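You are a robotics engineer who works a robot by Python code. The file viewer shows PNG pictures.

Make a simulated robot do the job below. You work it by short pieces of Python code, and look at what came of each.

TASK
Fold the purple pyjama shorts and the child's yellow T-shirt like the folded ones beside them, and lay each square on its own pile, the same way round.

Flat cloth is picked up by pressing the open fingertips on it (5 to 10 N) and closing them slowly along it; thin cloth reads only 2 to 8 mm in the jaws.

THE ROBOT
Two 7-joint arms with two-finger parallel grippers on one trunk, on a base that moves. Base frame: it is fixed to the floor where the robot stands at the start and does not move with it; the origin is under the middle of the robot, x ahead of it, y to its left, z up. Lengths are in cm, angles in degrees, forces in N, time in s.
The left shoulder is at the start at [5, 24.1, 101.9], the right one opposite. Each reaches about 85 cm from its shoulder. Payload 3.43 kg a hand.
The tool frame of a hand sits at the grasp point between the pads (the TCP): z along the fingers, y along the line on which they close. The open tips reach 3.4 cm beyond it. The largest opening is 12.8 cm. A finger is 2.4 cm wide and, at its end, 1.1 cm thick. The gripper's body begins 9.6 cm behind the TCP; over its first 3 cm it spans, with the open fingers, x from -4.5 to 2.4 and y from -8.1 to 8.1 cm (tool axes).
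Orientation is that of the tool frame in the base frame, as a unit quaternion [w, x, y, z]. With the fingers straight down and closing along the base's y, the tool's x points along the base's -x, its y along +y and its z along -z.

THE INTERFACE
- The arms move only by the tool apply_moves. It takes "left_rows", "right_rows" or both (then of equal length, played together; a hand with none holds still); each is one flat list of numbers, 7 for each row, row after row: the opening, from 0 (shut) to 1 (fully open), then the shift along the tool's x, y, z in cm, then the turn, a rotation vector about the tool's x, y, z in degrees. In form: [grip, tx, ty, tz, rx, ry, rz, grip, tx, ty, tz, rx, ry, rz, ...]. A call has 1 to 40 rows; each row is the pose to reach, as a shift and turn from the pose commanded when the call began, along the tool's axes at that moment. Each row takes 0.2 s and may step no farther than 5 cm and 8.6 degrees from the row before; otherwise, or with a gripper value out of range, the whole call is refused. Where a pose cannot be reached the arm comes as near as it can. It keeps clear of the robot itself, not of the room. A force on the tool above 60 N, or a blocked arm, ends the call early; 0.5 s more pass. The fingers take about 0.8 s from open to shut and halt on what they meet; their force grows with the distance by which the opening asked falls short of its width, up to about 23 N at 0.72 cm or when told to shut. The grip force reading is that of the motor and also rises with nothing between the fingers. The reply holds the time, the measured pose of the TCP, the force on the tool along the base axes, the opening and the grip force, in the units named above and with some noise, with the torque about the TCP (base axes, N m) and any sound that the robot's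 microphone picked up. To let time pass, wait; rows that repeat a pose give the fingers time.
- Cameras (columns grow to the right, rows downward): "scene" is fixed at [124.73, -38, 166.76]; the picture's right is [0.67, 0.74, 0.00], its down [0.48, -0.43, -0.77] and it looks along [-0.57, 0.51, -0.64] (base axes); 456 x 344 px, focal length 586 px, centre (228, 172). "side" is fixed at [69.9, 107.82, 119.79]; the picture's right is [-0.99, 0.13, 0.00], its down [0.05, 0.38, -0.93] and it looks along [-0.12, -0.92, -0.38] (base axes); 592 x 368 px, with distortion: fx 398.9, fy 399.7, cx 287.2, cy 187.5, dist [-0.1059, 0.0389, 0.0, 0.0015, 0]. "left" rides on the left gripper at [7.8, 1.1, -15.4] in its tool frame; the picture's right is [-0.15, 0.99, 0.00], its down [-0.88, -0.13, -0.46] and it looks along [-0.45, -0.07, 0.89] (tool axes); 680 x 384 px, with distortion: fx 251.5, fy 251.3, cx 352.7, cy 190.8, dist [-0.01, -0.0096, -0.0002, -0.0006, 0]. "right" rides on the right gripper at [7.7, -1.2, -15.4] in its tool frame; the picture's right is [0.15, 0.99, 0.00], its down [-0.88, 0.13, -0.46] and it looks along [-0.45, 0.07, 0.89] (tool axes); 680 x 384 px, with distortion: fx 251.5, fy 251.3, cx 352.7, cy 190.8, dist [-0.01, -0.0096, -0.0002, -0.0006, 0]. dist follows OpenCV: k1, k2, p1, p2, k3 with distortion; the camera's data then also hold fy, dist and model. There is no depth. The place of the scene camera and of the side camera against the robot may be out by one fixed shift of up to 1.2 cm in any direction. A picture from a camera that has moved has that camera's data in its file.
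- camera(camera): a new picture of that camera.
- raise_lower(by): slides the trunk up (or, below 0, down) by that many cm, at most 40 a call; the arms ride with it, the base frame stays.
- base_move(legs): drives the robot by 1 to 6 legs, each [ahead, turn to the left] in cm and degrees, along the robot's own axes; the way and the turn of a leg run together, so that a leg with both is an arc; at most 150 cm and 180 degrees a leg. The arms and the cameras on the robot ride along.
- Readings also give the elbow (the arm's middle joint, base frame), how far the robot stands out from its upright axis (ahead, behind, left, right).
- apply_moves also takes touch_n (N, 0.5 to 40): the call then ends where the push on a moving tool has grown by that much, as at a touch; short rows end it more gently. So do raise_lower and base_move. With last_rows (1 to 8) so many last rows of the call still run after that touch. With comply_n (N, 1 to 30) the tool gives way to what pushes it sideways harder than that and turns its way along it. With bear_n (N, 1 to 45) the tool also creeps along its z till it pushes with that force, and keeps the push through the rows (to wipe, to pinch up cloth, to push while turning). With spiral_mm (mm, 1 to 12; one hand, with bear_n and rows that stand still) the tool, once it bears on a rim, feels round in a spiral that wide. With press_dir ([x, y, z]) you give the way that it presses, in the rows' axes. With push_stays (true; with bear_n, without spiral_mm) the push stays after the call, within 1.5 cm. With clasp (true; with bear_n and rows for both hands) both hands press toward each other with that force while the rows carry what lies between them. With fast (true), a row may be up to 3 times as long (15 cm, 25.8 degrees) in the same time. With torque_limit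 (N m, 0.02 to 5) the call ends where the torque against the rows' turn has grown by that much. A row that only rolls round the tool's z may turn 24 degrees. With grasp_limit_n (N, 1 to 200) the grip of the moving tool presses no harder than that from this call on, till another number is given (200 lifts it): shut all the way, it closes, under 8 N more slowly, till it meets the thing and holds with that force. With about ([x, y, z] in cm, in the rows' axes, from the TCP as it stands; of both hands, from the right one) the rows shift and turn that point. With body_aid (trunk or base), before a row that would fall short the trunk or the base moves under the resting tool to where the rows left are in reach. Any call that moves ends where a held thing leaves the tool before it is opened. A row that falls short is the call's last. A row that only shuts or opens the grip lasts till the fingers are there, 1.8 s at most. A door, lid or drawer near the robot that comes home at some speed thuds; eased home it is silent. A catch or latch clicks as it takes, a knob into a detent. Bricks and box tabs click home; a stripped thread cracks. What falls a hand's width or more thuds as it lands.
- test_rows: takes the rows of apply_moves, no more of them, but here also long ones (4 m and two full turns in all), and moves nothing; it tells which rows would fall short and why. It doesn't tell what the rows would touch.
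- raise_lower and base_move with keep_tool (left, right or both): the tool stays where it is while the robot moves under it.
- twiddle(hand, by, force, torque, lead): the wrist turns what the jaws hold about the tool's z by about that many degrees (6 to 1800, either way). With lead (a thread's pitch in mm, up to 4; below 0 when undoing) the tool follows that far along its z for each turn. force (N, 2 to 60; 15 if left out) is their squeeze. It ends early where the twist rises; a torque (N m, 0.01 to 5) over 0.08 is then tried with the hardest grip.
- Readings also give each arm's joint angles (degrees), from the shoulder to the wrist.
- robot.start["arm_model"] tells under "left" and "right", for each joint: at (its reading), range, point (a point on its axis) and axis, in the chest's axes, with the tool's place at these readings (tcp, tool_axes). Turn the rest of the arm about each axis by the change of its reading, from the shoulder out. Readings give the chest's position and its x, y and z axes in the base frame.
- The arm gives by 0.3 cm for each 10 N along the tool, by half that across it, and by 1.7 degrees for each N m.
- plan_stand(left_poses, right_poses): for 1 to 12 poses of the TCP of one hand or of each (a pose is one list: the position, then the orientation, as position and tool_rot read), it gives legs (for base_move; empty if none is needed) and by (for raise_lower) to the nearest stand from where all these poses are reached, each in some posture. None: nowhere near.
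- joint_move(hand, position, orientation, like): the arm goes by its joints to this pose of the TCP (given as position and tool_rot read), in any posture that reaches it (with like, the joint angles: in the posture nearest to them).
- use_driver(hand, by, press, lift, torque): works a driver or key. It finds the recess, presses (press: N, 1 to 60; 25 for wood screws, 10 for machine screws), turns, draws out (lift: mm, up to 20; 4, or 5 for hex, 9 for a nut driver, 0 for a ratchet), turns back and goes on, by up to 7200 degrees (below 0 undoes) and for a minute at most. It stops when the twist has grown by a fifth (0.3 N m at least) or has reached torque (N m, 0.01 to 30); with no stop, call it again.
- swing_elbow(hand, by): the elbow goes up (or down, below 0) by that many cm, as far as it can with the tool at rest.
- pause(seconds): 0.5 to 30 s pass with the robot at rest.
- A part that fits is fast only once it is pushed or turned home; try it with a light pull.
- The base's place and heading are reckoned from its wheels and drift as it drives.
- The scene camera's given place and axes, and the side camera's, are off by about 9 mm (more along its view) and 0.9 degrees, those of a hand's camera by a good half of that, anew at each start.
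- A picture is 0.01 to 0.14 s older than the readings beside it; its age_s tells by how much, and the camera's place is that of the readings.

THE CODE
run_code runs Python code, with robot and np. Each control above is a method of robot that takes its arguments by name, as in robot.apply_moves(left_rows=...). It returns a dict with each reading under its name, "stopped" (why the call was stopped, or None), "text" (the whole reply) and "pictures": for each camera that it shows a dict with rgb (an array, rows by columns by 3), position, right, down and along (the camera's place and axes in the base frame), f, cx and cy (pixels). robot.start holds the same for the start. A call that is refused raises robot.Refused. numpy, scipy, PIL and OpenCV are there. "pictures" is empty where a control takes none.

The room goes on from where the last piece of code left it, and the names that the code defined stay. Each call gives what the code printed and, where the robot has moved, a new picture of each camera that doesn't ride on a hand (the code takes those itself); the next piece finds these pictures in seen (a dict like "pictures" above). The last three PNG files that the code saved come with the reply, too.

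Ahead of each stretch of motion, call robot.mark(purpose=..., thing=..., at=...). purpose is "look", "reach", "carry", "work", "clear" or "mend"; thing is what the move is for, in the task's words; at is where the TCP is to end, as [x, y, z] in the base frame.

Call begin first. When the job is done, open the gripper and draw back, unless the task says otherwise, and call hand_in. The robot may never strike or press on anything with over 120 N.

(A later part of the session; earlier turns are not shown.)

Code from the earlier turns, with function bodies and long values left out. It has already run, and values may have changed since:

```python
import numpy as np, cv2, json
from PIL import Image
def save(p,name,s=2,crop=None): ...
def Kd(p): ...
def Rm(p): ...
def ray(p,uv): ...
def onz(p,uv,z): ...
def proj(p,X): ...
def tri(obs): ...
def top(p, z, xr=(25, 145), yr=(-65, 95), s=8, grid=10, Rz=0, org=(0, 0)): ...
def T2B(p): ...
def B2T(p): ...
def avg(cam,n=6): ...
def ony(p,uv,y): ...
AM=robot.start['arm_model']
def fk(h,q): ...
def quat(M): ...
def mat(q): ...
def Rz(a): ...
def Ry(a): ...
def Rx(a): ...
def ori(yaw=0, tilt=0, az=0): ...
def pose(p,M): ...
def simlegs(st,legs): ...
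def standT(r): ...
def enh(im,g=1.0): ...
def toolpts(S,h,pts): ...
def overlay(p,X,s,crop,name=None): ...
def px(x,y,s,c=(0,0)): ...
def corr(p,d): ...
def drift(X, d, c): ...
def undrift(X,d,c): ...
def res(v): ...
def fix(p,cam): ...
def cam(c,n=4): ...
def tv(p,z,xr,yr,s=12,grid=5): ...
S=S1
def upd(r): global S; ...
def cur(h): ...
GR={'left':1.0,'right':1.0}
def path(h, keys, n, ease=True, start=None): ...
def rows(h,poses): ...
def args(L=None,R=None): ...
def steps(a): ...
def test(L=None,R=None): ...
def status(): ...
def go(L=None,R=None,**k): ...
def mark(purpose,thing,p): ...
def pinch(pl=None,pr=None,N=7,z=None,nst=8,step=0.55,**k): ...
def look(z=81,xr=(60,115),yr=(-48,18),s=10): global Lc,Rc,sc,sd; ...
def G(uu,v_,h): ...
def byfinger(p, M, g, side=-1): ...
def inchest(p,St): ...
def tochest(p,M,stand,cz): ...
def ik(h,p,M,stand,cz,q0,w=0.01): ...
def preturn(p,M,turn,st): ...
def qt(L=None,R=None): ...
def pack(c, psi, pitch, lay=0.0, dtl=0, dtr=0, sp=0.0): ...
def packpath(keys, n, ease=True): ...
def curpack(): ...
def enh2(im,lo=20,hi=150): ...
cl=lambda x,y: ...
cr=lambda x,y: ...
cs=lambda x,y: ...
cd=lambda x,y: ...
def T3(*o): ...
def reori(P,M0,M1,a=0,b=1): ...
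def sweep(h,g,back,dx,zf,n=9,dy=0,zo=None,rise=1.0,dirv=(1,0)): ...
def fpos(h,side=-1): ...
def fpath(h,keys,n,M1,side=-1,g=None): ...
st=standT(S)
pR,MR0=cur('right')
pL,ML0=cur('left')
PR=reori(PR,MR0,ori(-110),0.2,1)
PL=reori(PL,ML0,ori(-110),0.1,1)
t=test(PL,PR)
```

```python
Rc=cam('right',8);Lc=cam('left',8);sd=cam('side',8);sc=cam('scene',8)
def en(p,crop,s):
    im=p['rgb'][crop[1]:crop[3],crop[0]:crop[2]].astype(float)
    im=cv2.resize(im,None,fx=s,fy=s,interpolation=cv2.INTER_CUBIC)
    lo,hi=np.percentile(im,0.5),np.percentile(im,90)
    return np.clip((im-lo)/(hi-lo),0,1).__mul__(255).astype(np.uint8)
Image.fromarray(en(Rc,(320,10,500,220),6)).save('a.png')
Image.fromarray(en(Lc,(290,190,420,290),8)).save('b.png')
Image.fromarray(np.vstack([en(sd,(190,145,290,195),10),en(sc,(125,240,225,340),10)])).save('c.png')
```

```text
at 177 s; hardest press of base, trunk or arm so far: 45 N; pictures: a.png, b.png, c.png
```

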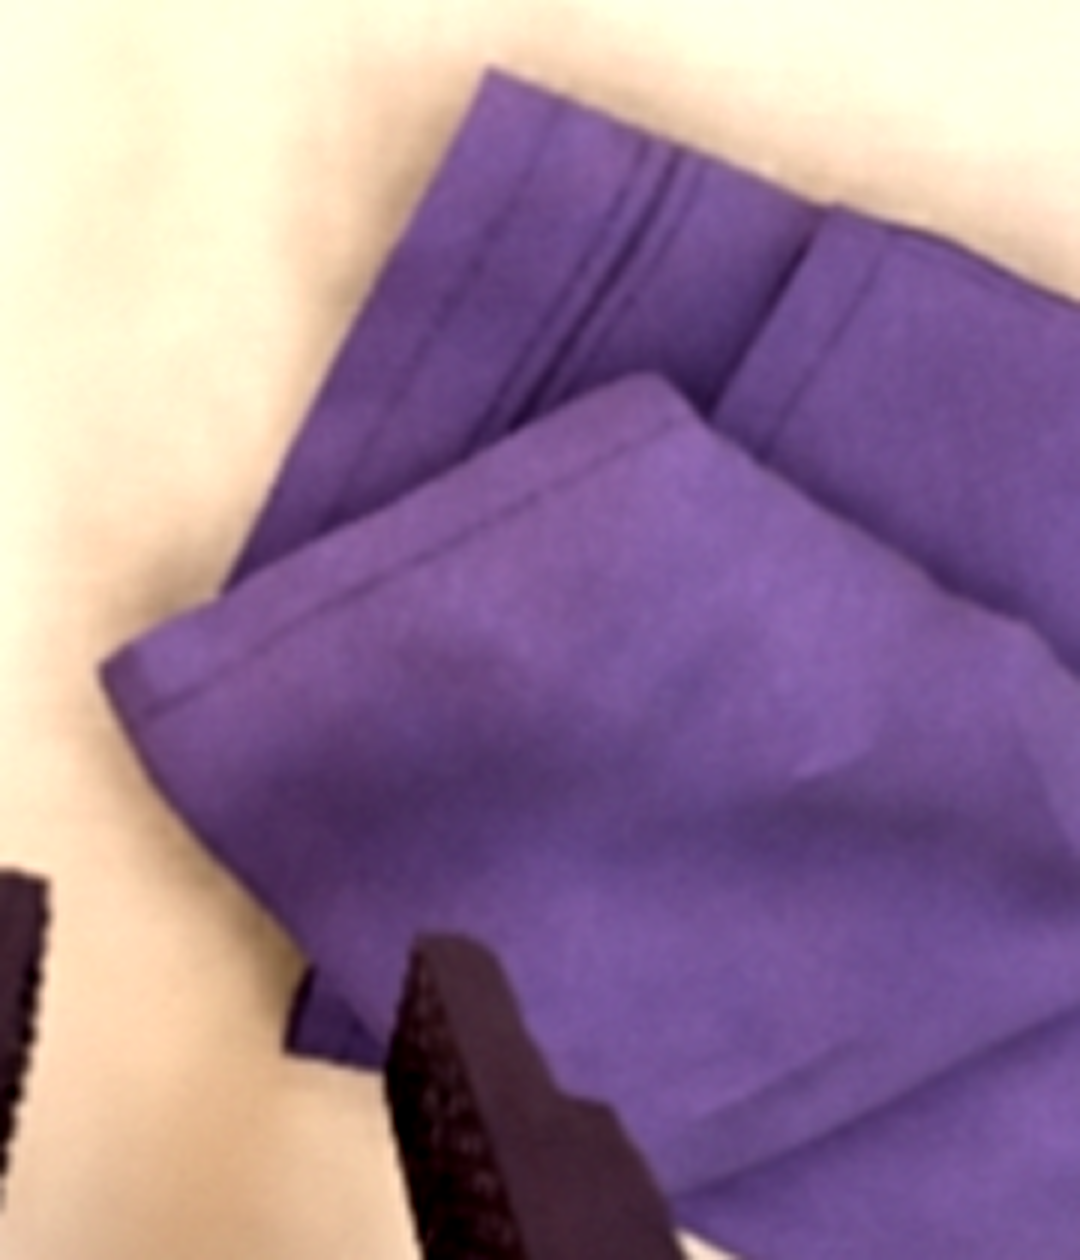

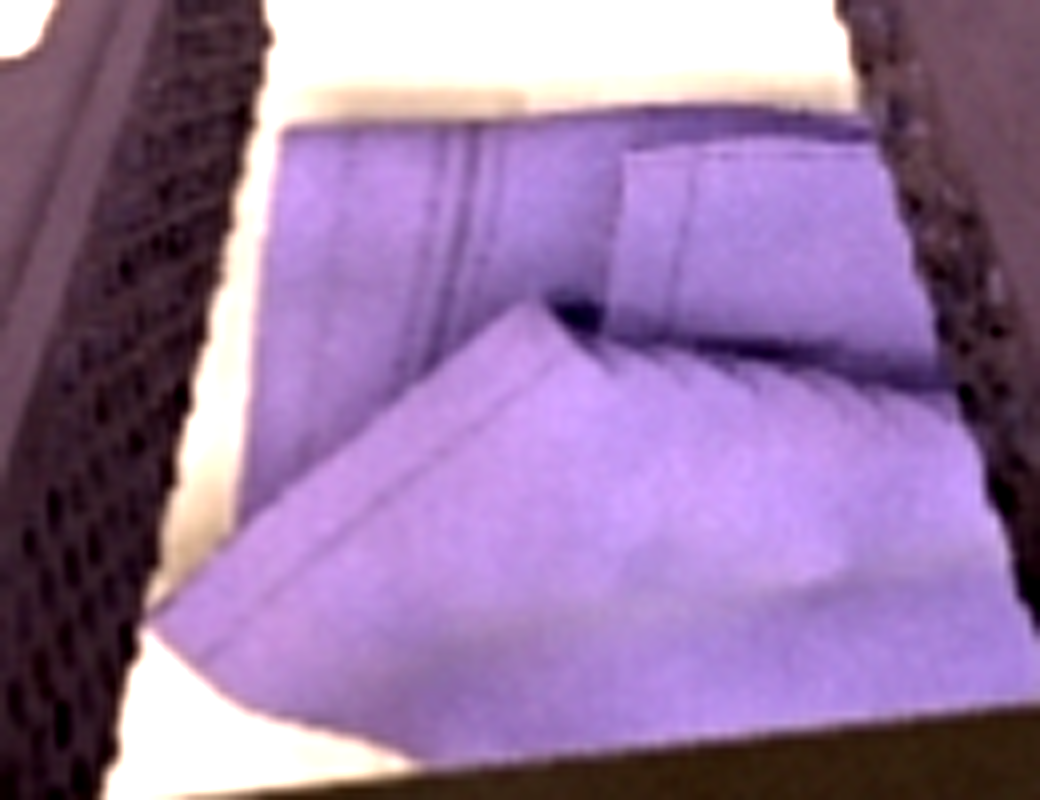

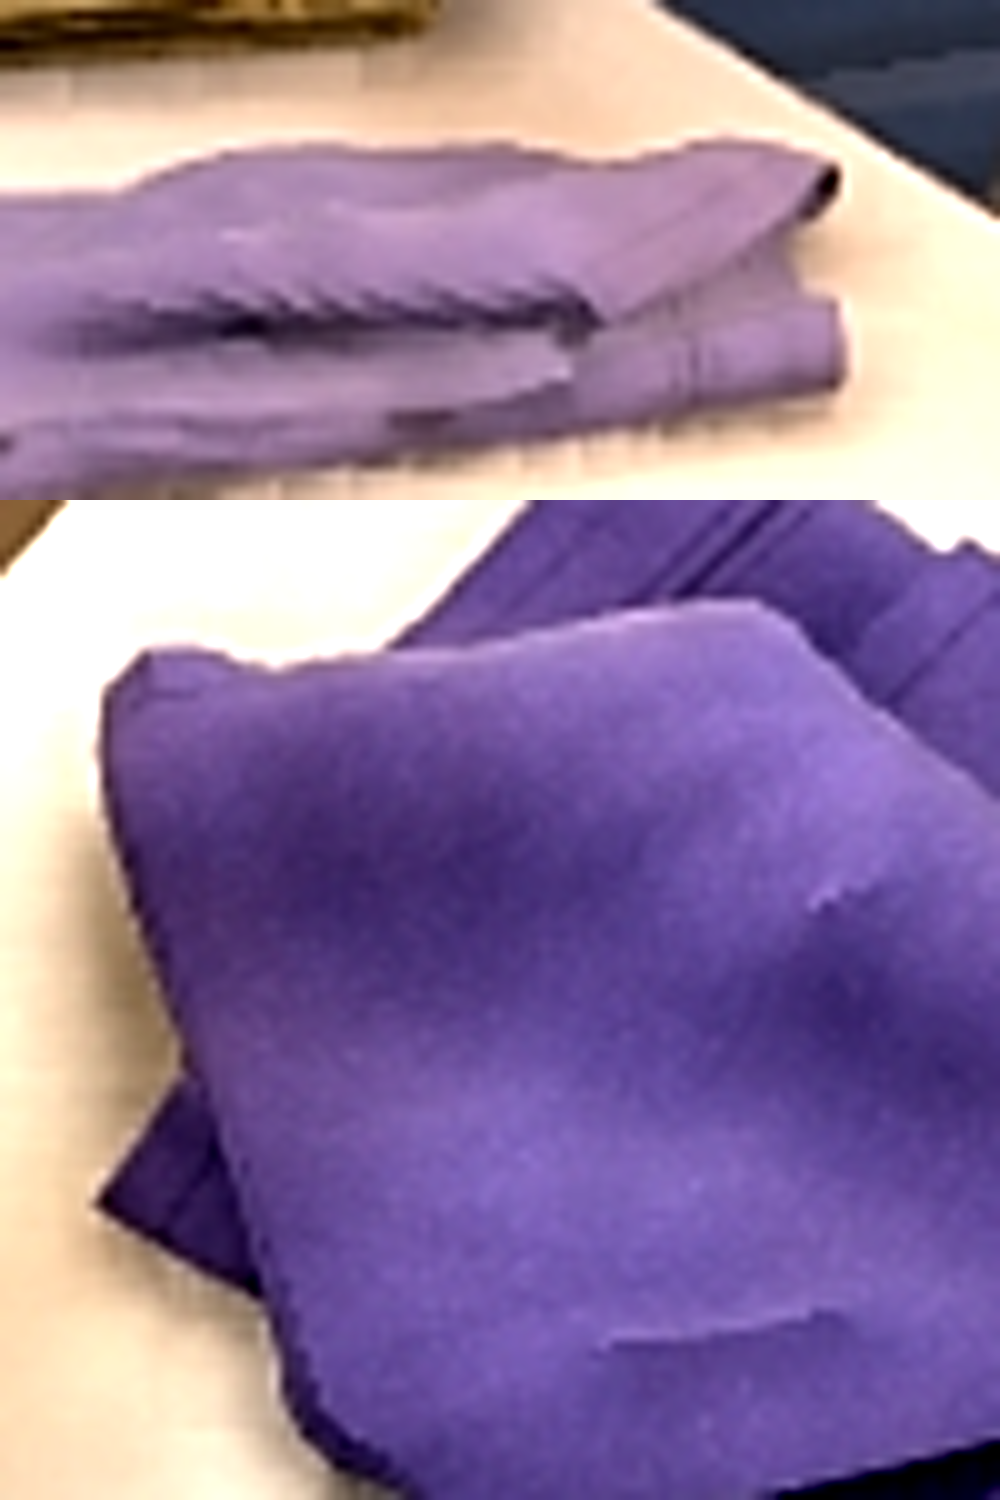

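```python
print('outer',T3((Rc,px(100,668,6,(320,10))),(Lc,px(145,622,8,(290,190)))),T3((Rc,px(100,668,6,(320,10))),(Lc,px(145,622,8,(290,190))),(sd,px(835,165,10,(190,145))),(sc,px(150,150,10,(125,240)))))
print('inner',T3((Rc,px(835,205,6,(320,10))),(Lc,px(626,153,8,(290,190)))),T3((Rc,px(835,205,6,(320,10))),(Lc,px(626,153,8,(290,190))),(sc,px(965,42,10,(125,240)))))
print('pleat',T3((Rc,px(650,375,6,(320,10))),(Lc,px(535,300,8,(290,190))),(sc,px(750,100,10,(125,240)))))
print('waistC',T3((Rc,px(490,68,6,(320,10))),(Lc,px(285,130,8,(290,190)))))
print('Awaist',T3((Rc,px(285,1050,6,(320,10))),(sc,px(97,705,10,(125,240)))))
```

```text
outer (array([ 54.36, -22.15,  81.79]), [0.14, 0.14]) (array([ 54.31, -21.86,  82.5 ]), [0.27, 0.33, 0.2, 0.17])
inner (array([ 67.11, -11.04,  81.93]), [0.18, 0.18]) (array([ 66.83, -11.24,  81.92]), [0.44, 0.28, 0.6])
pleat (array([ 64.2 , -14.67,  81.97]), [0.4, 0.52, 0.83])
waistC (array([60.12, -9.9 , 81.12]), [0.17, 0.17])
Awaist (array([ 60.05, -31.58,  80.51]), [0.46, 0.46])
at 177 s; hardest press of base, trunk or arm so far: 45 N; pictures: none, as the robot has not moved
```

```python
def pinch2(d,N=6,nst=7,step=0.55,run=True,**k):
    # d: hand -> (tip centre xy to start, shift during closing); height stays as now (bear_n goes down)
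    out={'left':None,'right':None}
    nc=int(np.ceil(max(GR[h] for h in d)*12.8/step))
    for h,(p,sh) in d.items():
        p0,M=cur(h);g=GR[h];p=np.array(p,float);sh=np.array(sh,float)
        seq=[(p0+(p-p0)*f,M,g) for f in(0.55,1.0)]+[(p,M,g)]*nst
        seq+=[(p+sh*(i+1)/nc,M,g*(1-(i+1)/nc)) for i in range(nc)]+[(p+sh,M,0)]*2
        out[h]=seq
    if not run: return out
    return go(out['left'],out['right'],bear_n=N,**k)
MRg=ori(-95,8,-5)
PR=path('right',[(1,(54.9,-22.15,83.6),MRg,0.36)],8)
PL=path('left',[(1,(68,-1.0,93),ori(-90),0.42)],8)
PRd=PR+[(np.array([55.3,-22.2,80.2]),MRg,0.36),(np.array([56.6,-22.3,80.2]),MRg,0)]
t=test(PL+PL[-1:]*2,PRd)
print(ik('right',(56.6,-22.3,80.2),MRg,standT(S),112,np.array(S['right_joint angles'])))
if 'every row' in t:
    mark('reach','purple pyjama shorts',(55.3,-22.2,80.8));go(PL,PR)
    look(82,(45,75),(-35,-5),22)
```

```text
left_rows max step 1.07 0.1
right_rows max step 3.42 1.4
every row is in reach
(array([ 109.,   -5., -117.,   97.,  -80.,   65.,   33.]), np.float64(0.02), array([ 62., -47., 121.]))
["left joints allow a turn about the tool's z of: [100.0, -250.0]", "right joints allow a turn about the tool's z of: [130.0, -210.0]", 'hardest press of base, trunk or arm so far: 45 N', 'stops so far: 2']
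left tip [68.   -0.99 93.01] z [ 0.  0. -1.] y [1. 0. 0.] open 5.52 gf 0.0 F [0.1, -1.2, 0.0] q [103.3, 33.1, -97.1, 74.4, 100.5, -93.3, -69.6] elb [ 39.2    7.42 117.8 ]
right tip [ 54.84 -22.12  83.59] z [ 0.14 -0.01 -0.99] y [ 0.99 -0.09  0.14] open 4.74 gf 0.2 F [-1.6, 0.2, -2.2] q [114.4, -6.0, -113.5, 100.9, -75.7, 66.1, 35.3] elb [ 61.51 -46.56 123.8 ]
stand [ 23.23 -40.66  20.7 ] chest z 111.86 clock 178.6 stopped None
at 179 s; hardest press of base, trunk or arm so far: 45 N; pictures: scene, side, h.png, f.png, t1.png
```

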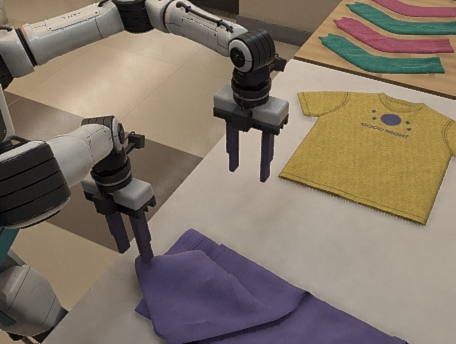

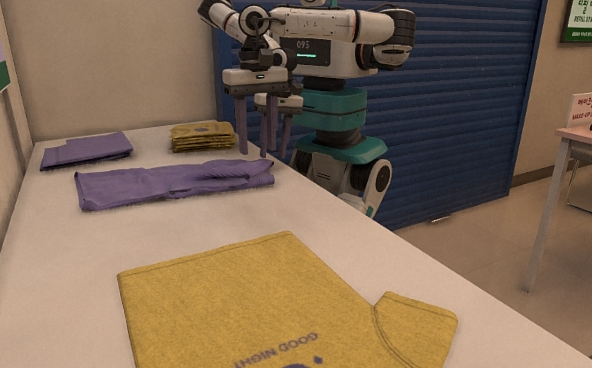

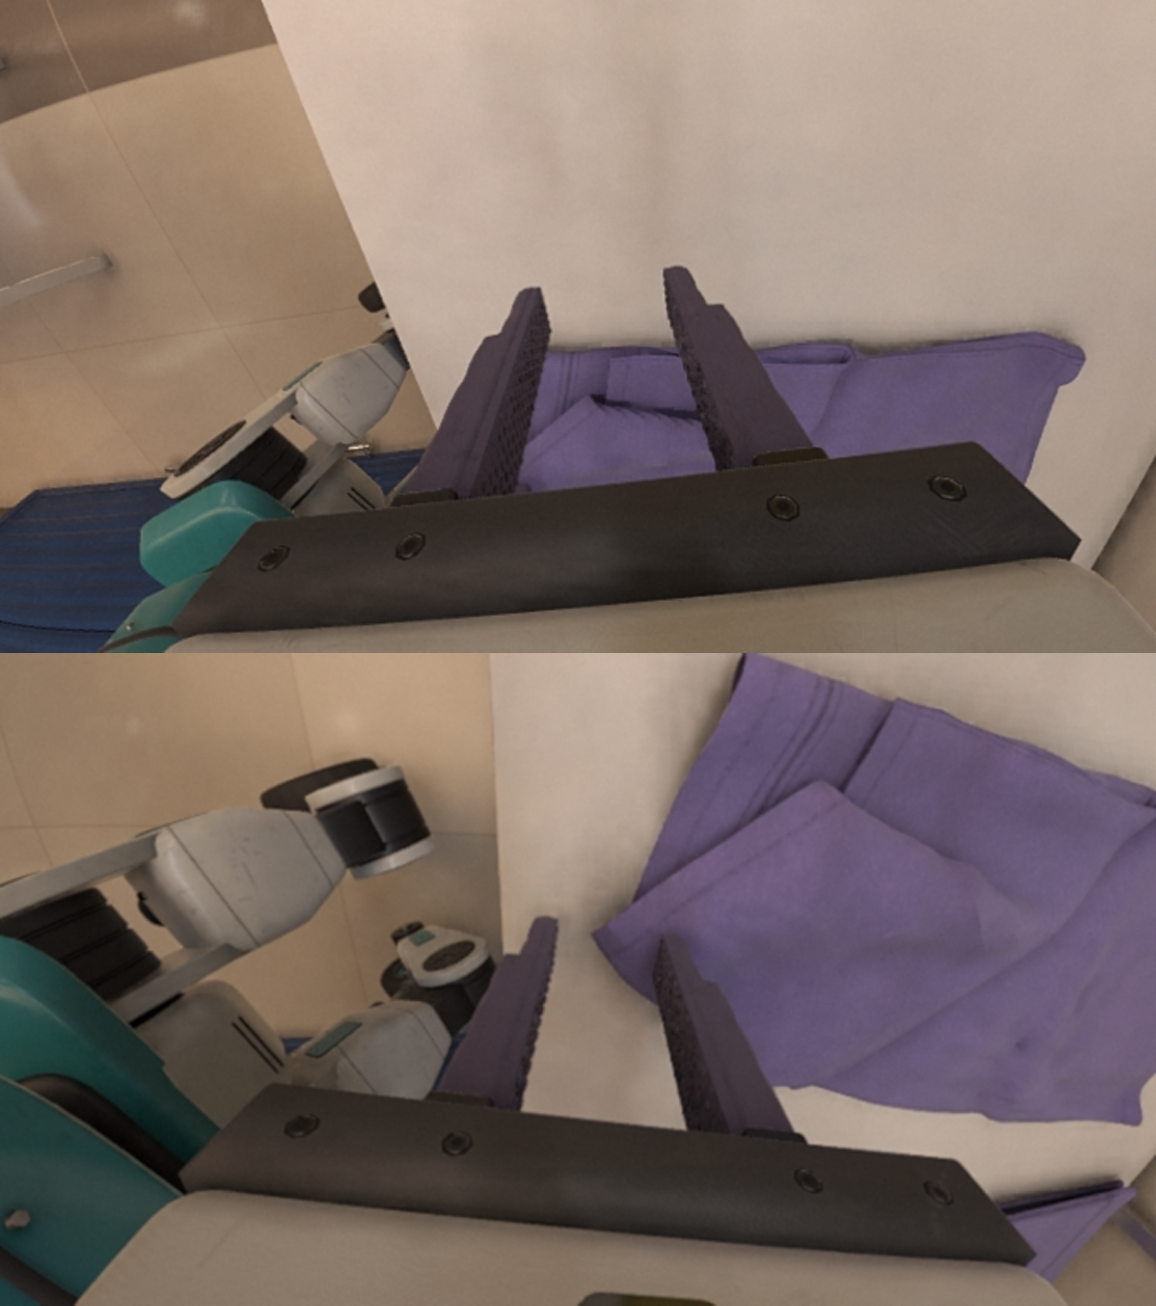

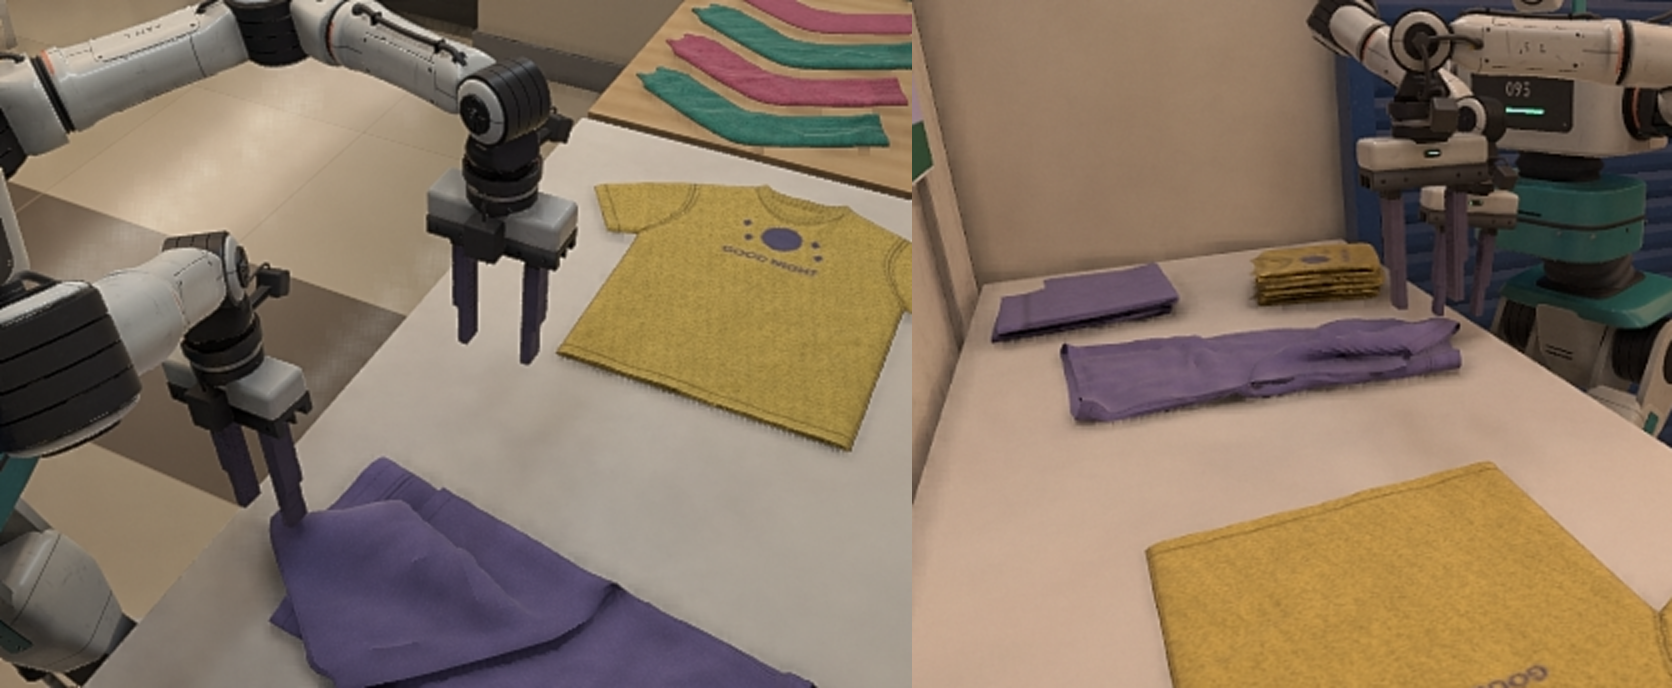

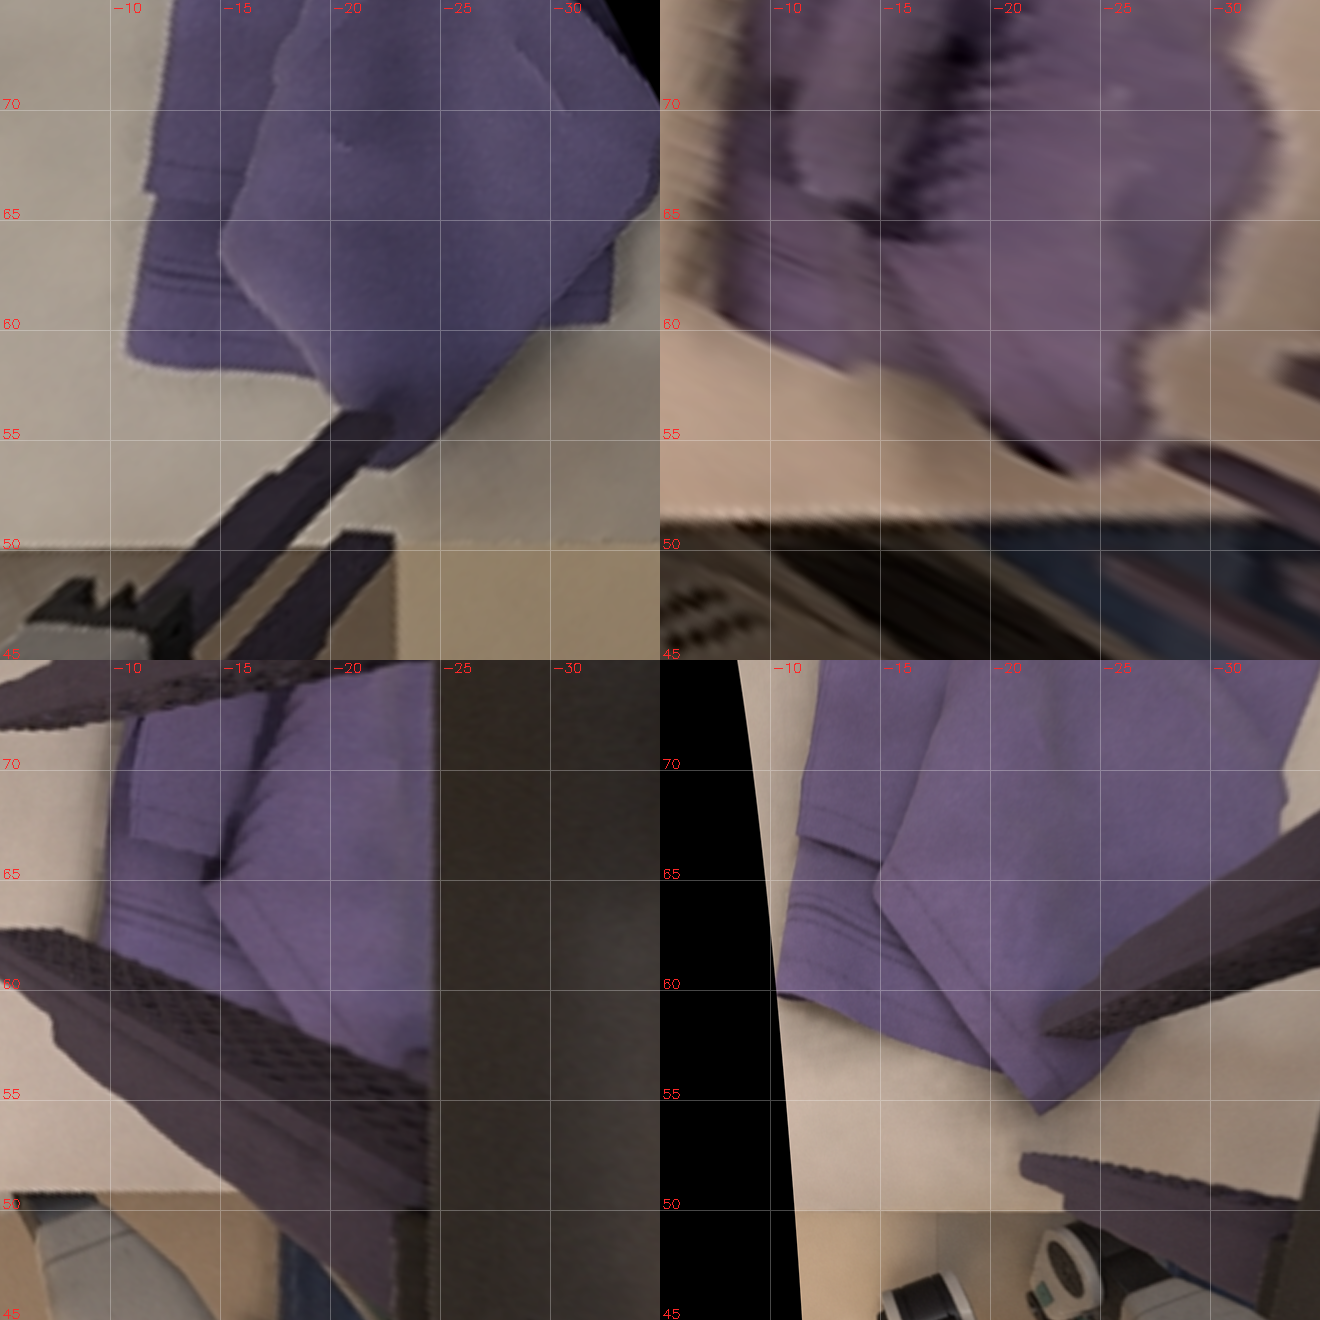

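```python
mark('work','purple pyjama shorts',(56.4,-22.4,80.6))
pinch2({'right':((54.7,-22.3,82.0),(1.5,-0.1,0))},N=5,nst=7,step=0.5)
look(82,(45,75),(-35,-5),22)
```

```text
["right joints allow a turn about the tool's z of: [140.0, -200.0]", 'hardest press of base, trunk or arm so far: 45 N', 'stops so far: 2']
left tip [67.96 -0.99 93.02] z [ 0.  0. -1.] y [1. 0. 0.] open 5.52 gf 0.0 F [0.4, -1.2, -0.4] q [103.3, 33.1, -97.1, 74.5, 100.4, -93.2, -69.6] elb [ 39.23   7.52 117.8 ]
right tip [ 56.37 -22.38  80.58] z [ 0.13 -0.01 -0.99] y [ 0.99 -0.09  0.13] open 0.43 gf 5.6 F [-1.5, 1.0, 4.2] q [110.9, -5.6, -117.1, 99.6, -79.1, 63.3, 34.3] elb [ 62.36 -46.55 122.  ]
stand [ 23.23 -40.66  20.7 ] chest z 111.86 clock 183.0 stopped None
at 183 s; hardest press of base, trunk or arm so far: 45 N; pictures: scene, side, h.png, f.png, t1.png
```

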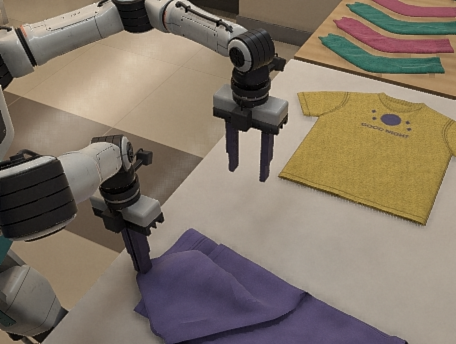

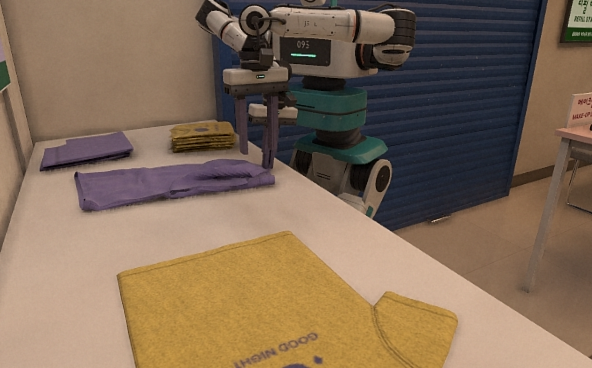

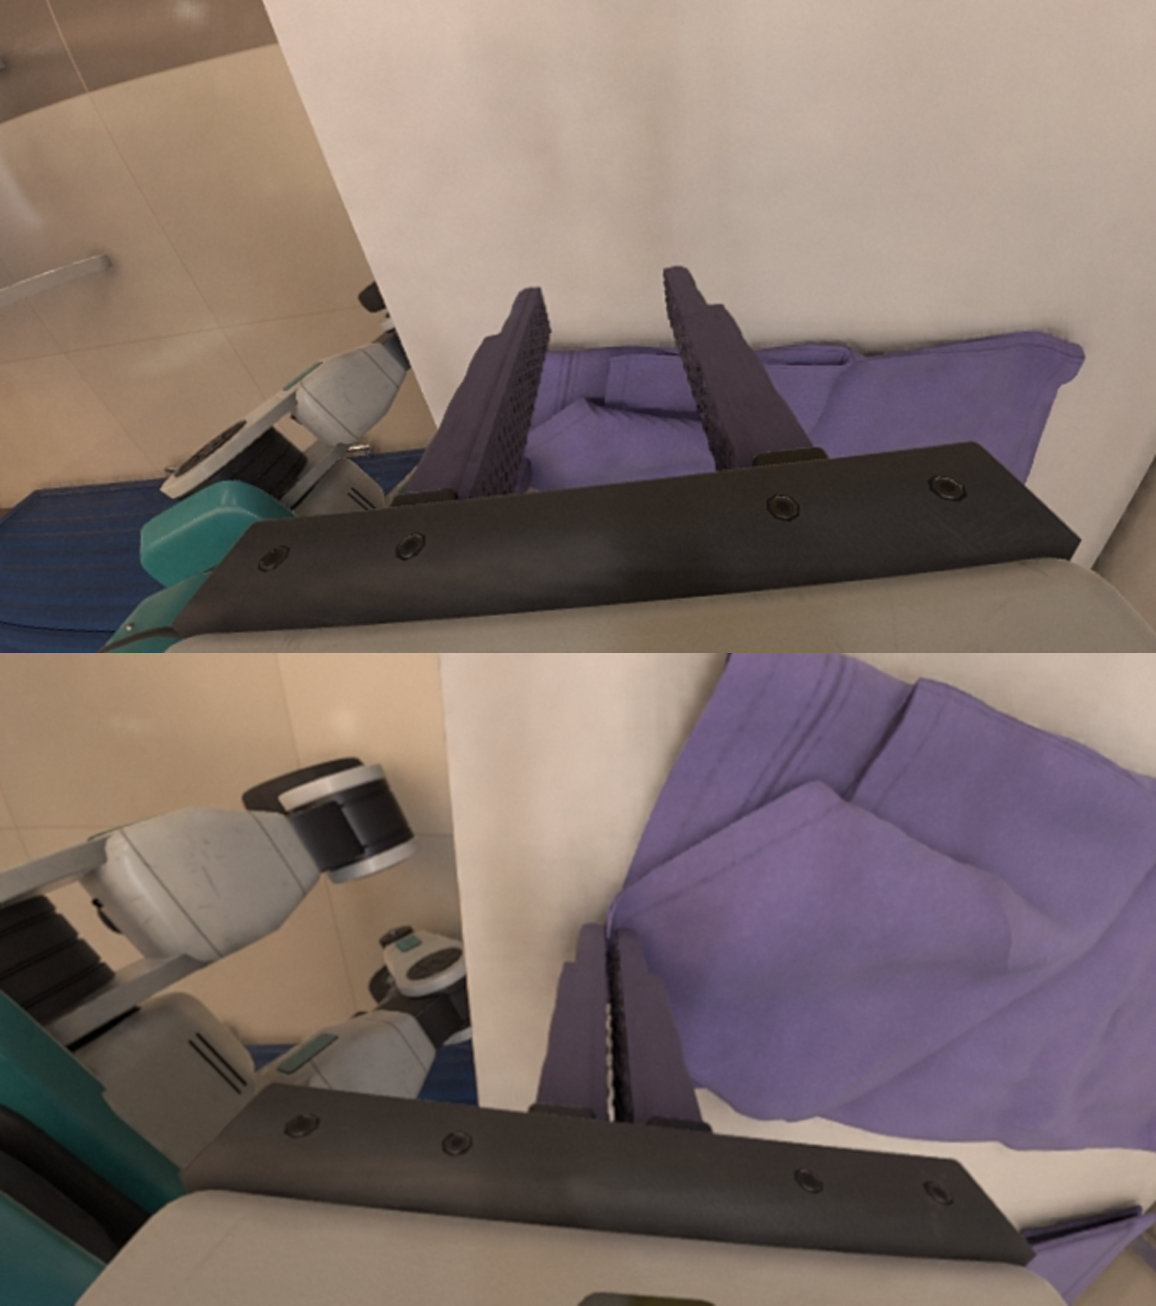

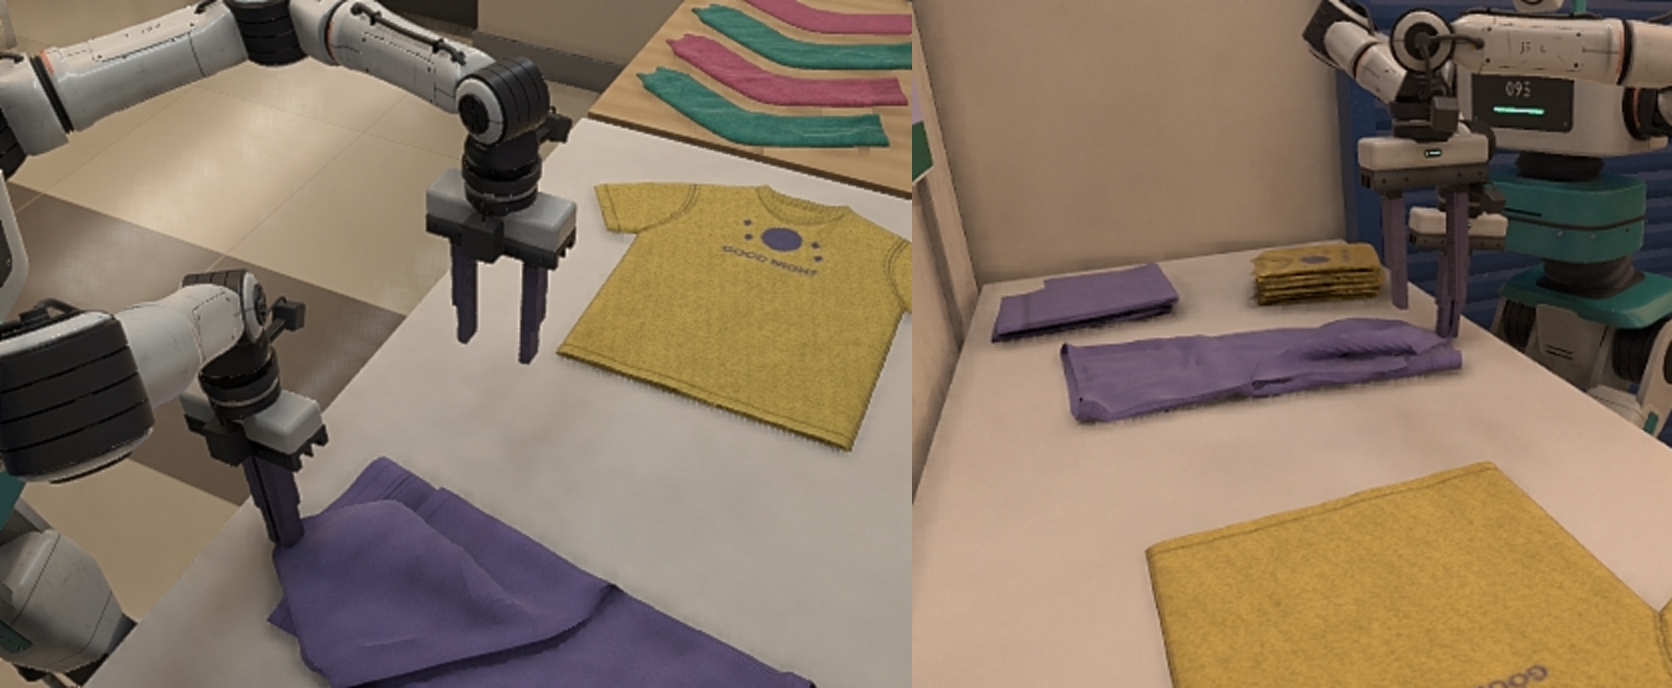

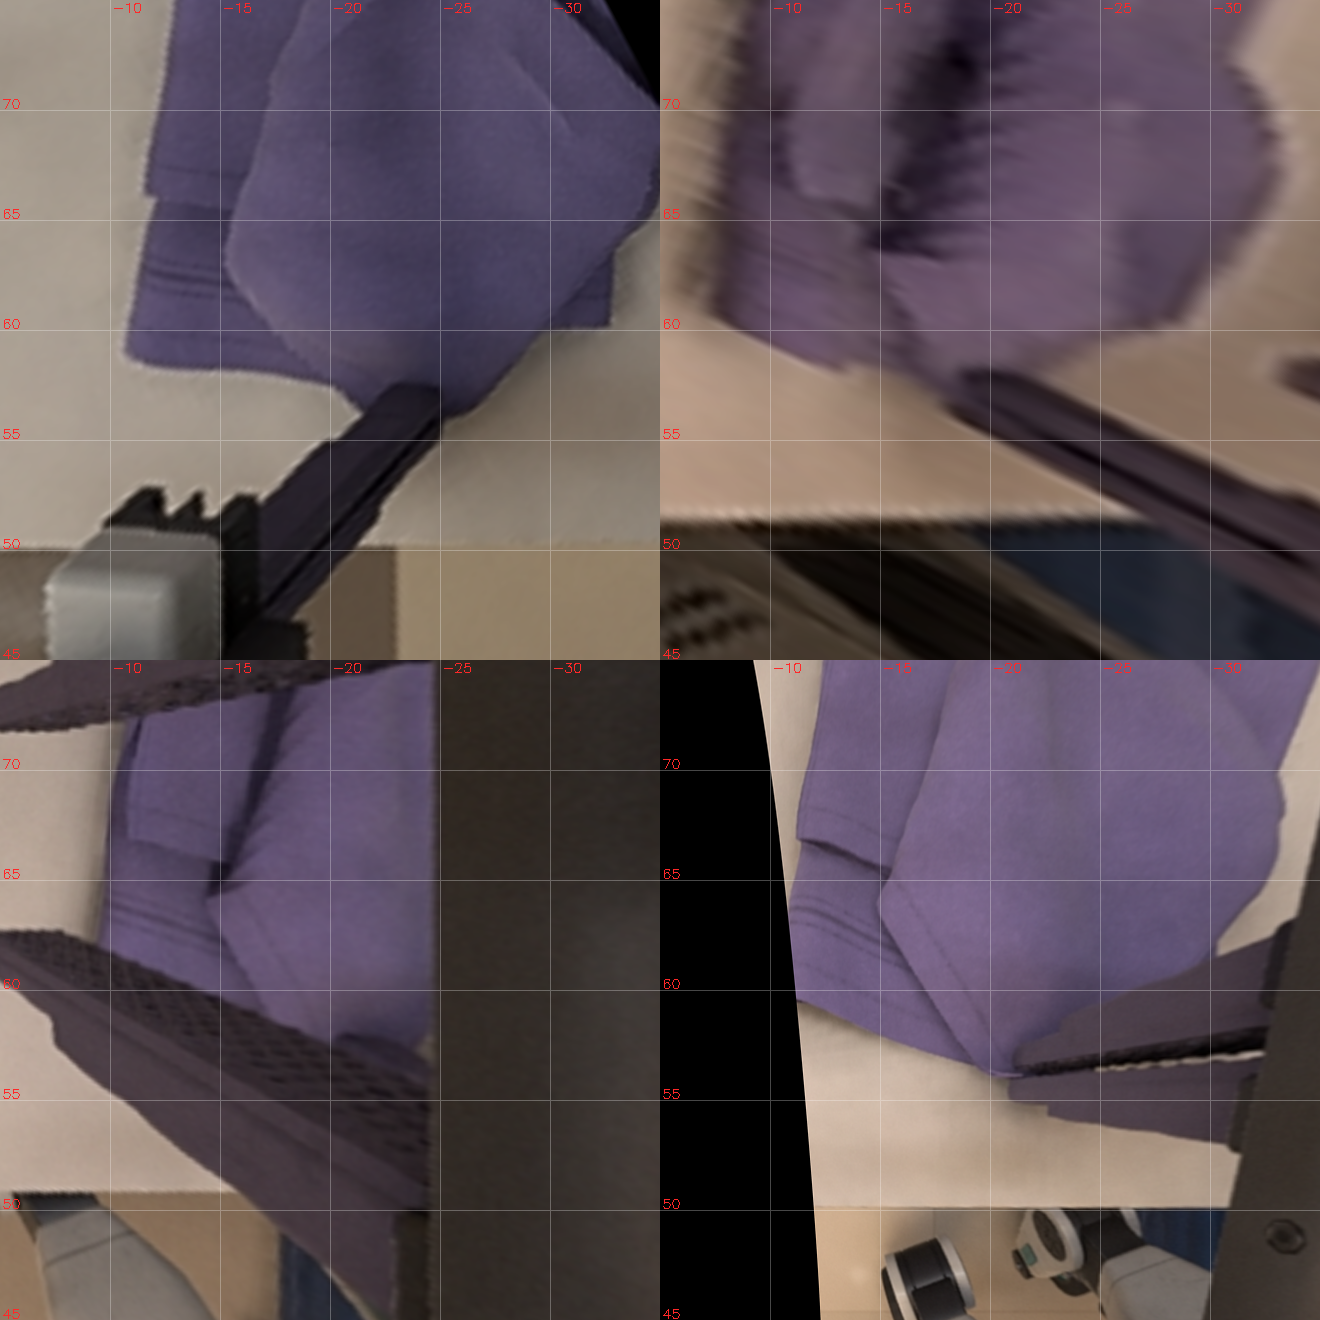

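```python
p,M=cur('right')
PR=[(p+[0,0,0.1],M,0)]*2+path('right',[(.45,(56.8,-23.3,85),None,0),(1,(59.5,-29,89),ori(-98),0)],8)
t=test(None,PR)
if 'every row' in t:
    mark('work','purple pyjama shorts',(59.5,-29,89));go(None,PR)
    look(81.5,(45,95),(-45,-2),15)
```

```text
right_rows max step 2.04 2.3
every row is in reach
["right joints allow a turn about the tool's z of: [190.0, -200.0]", 'hardest press of base, trunk or arm so far: 45 N', 'stops so far: 2']
left tip [67.96 -0.97 92.98] z [-0.  0. -1.] y [ 1.  0. -0.] open 5.52 gf 0.1 F [0.5, -1.3, -0.4] q [103.3, 33.2, -97.1, 74.5, 100.5, -93.2, -69.6] elb [ 39.23   7.52 117.8 ]
right tip [ 59.56 -29.01  88.84] z [-0.   -0.01 -1.  ] y [ 0.99 -0.14  0.  ] open 0.4 gf 5.8 F [-1.0, 0.7, -1.0] q [116.4, 14.4, -110.6, 106.5, -68.1, 71.4, 22.4] elb [ 64.88 -57.01 124.8 ]
stand [ 23.23 -40.66  20.7 ] chest z 111.86 clock 185.5 stopped None
at 185 s; hardest press of base, trunk or arm so far: 45 N; pictures: scene, side, h.png, f.png, t1.png
```

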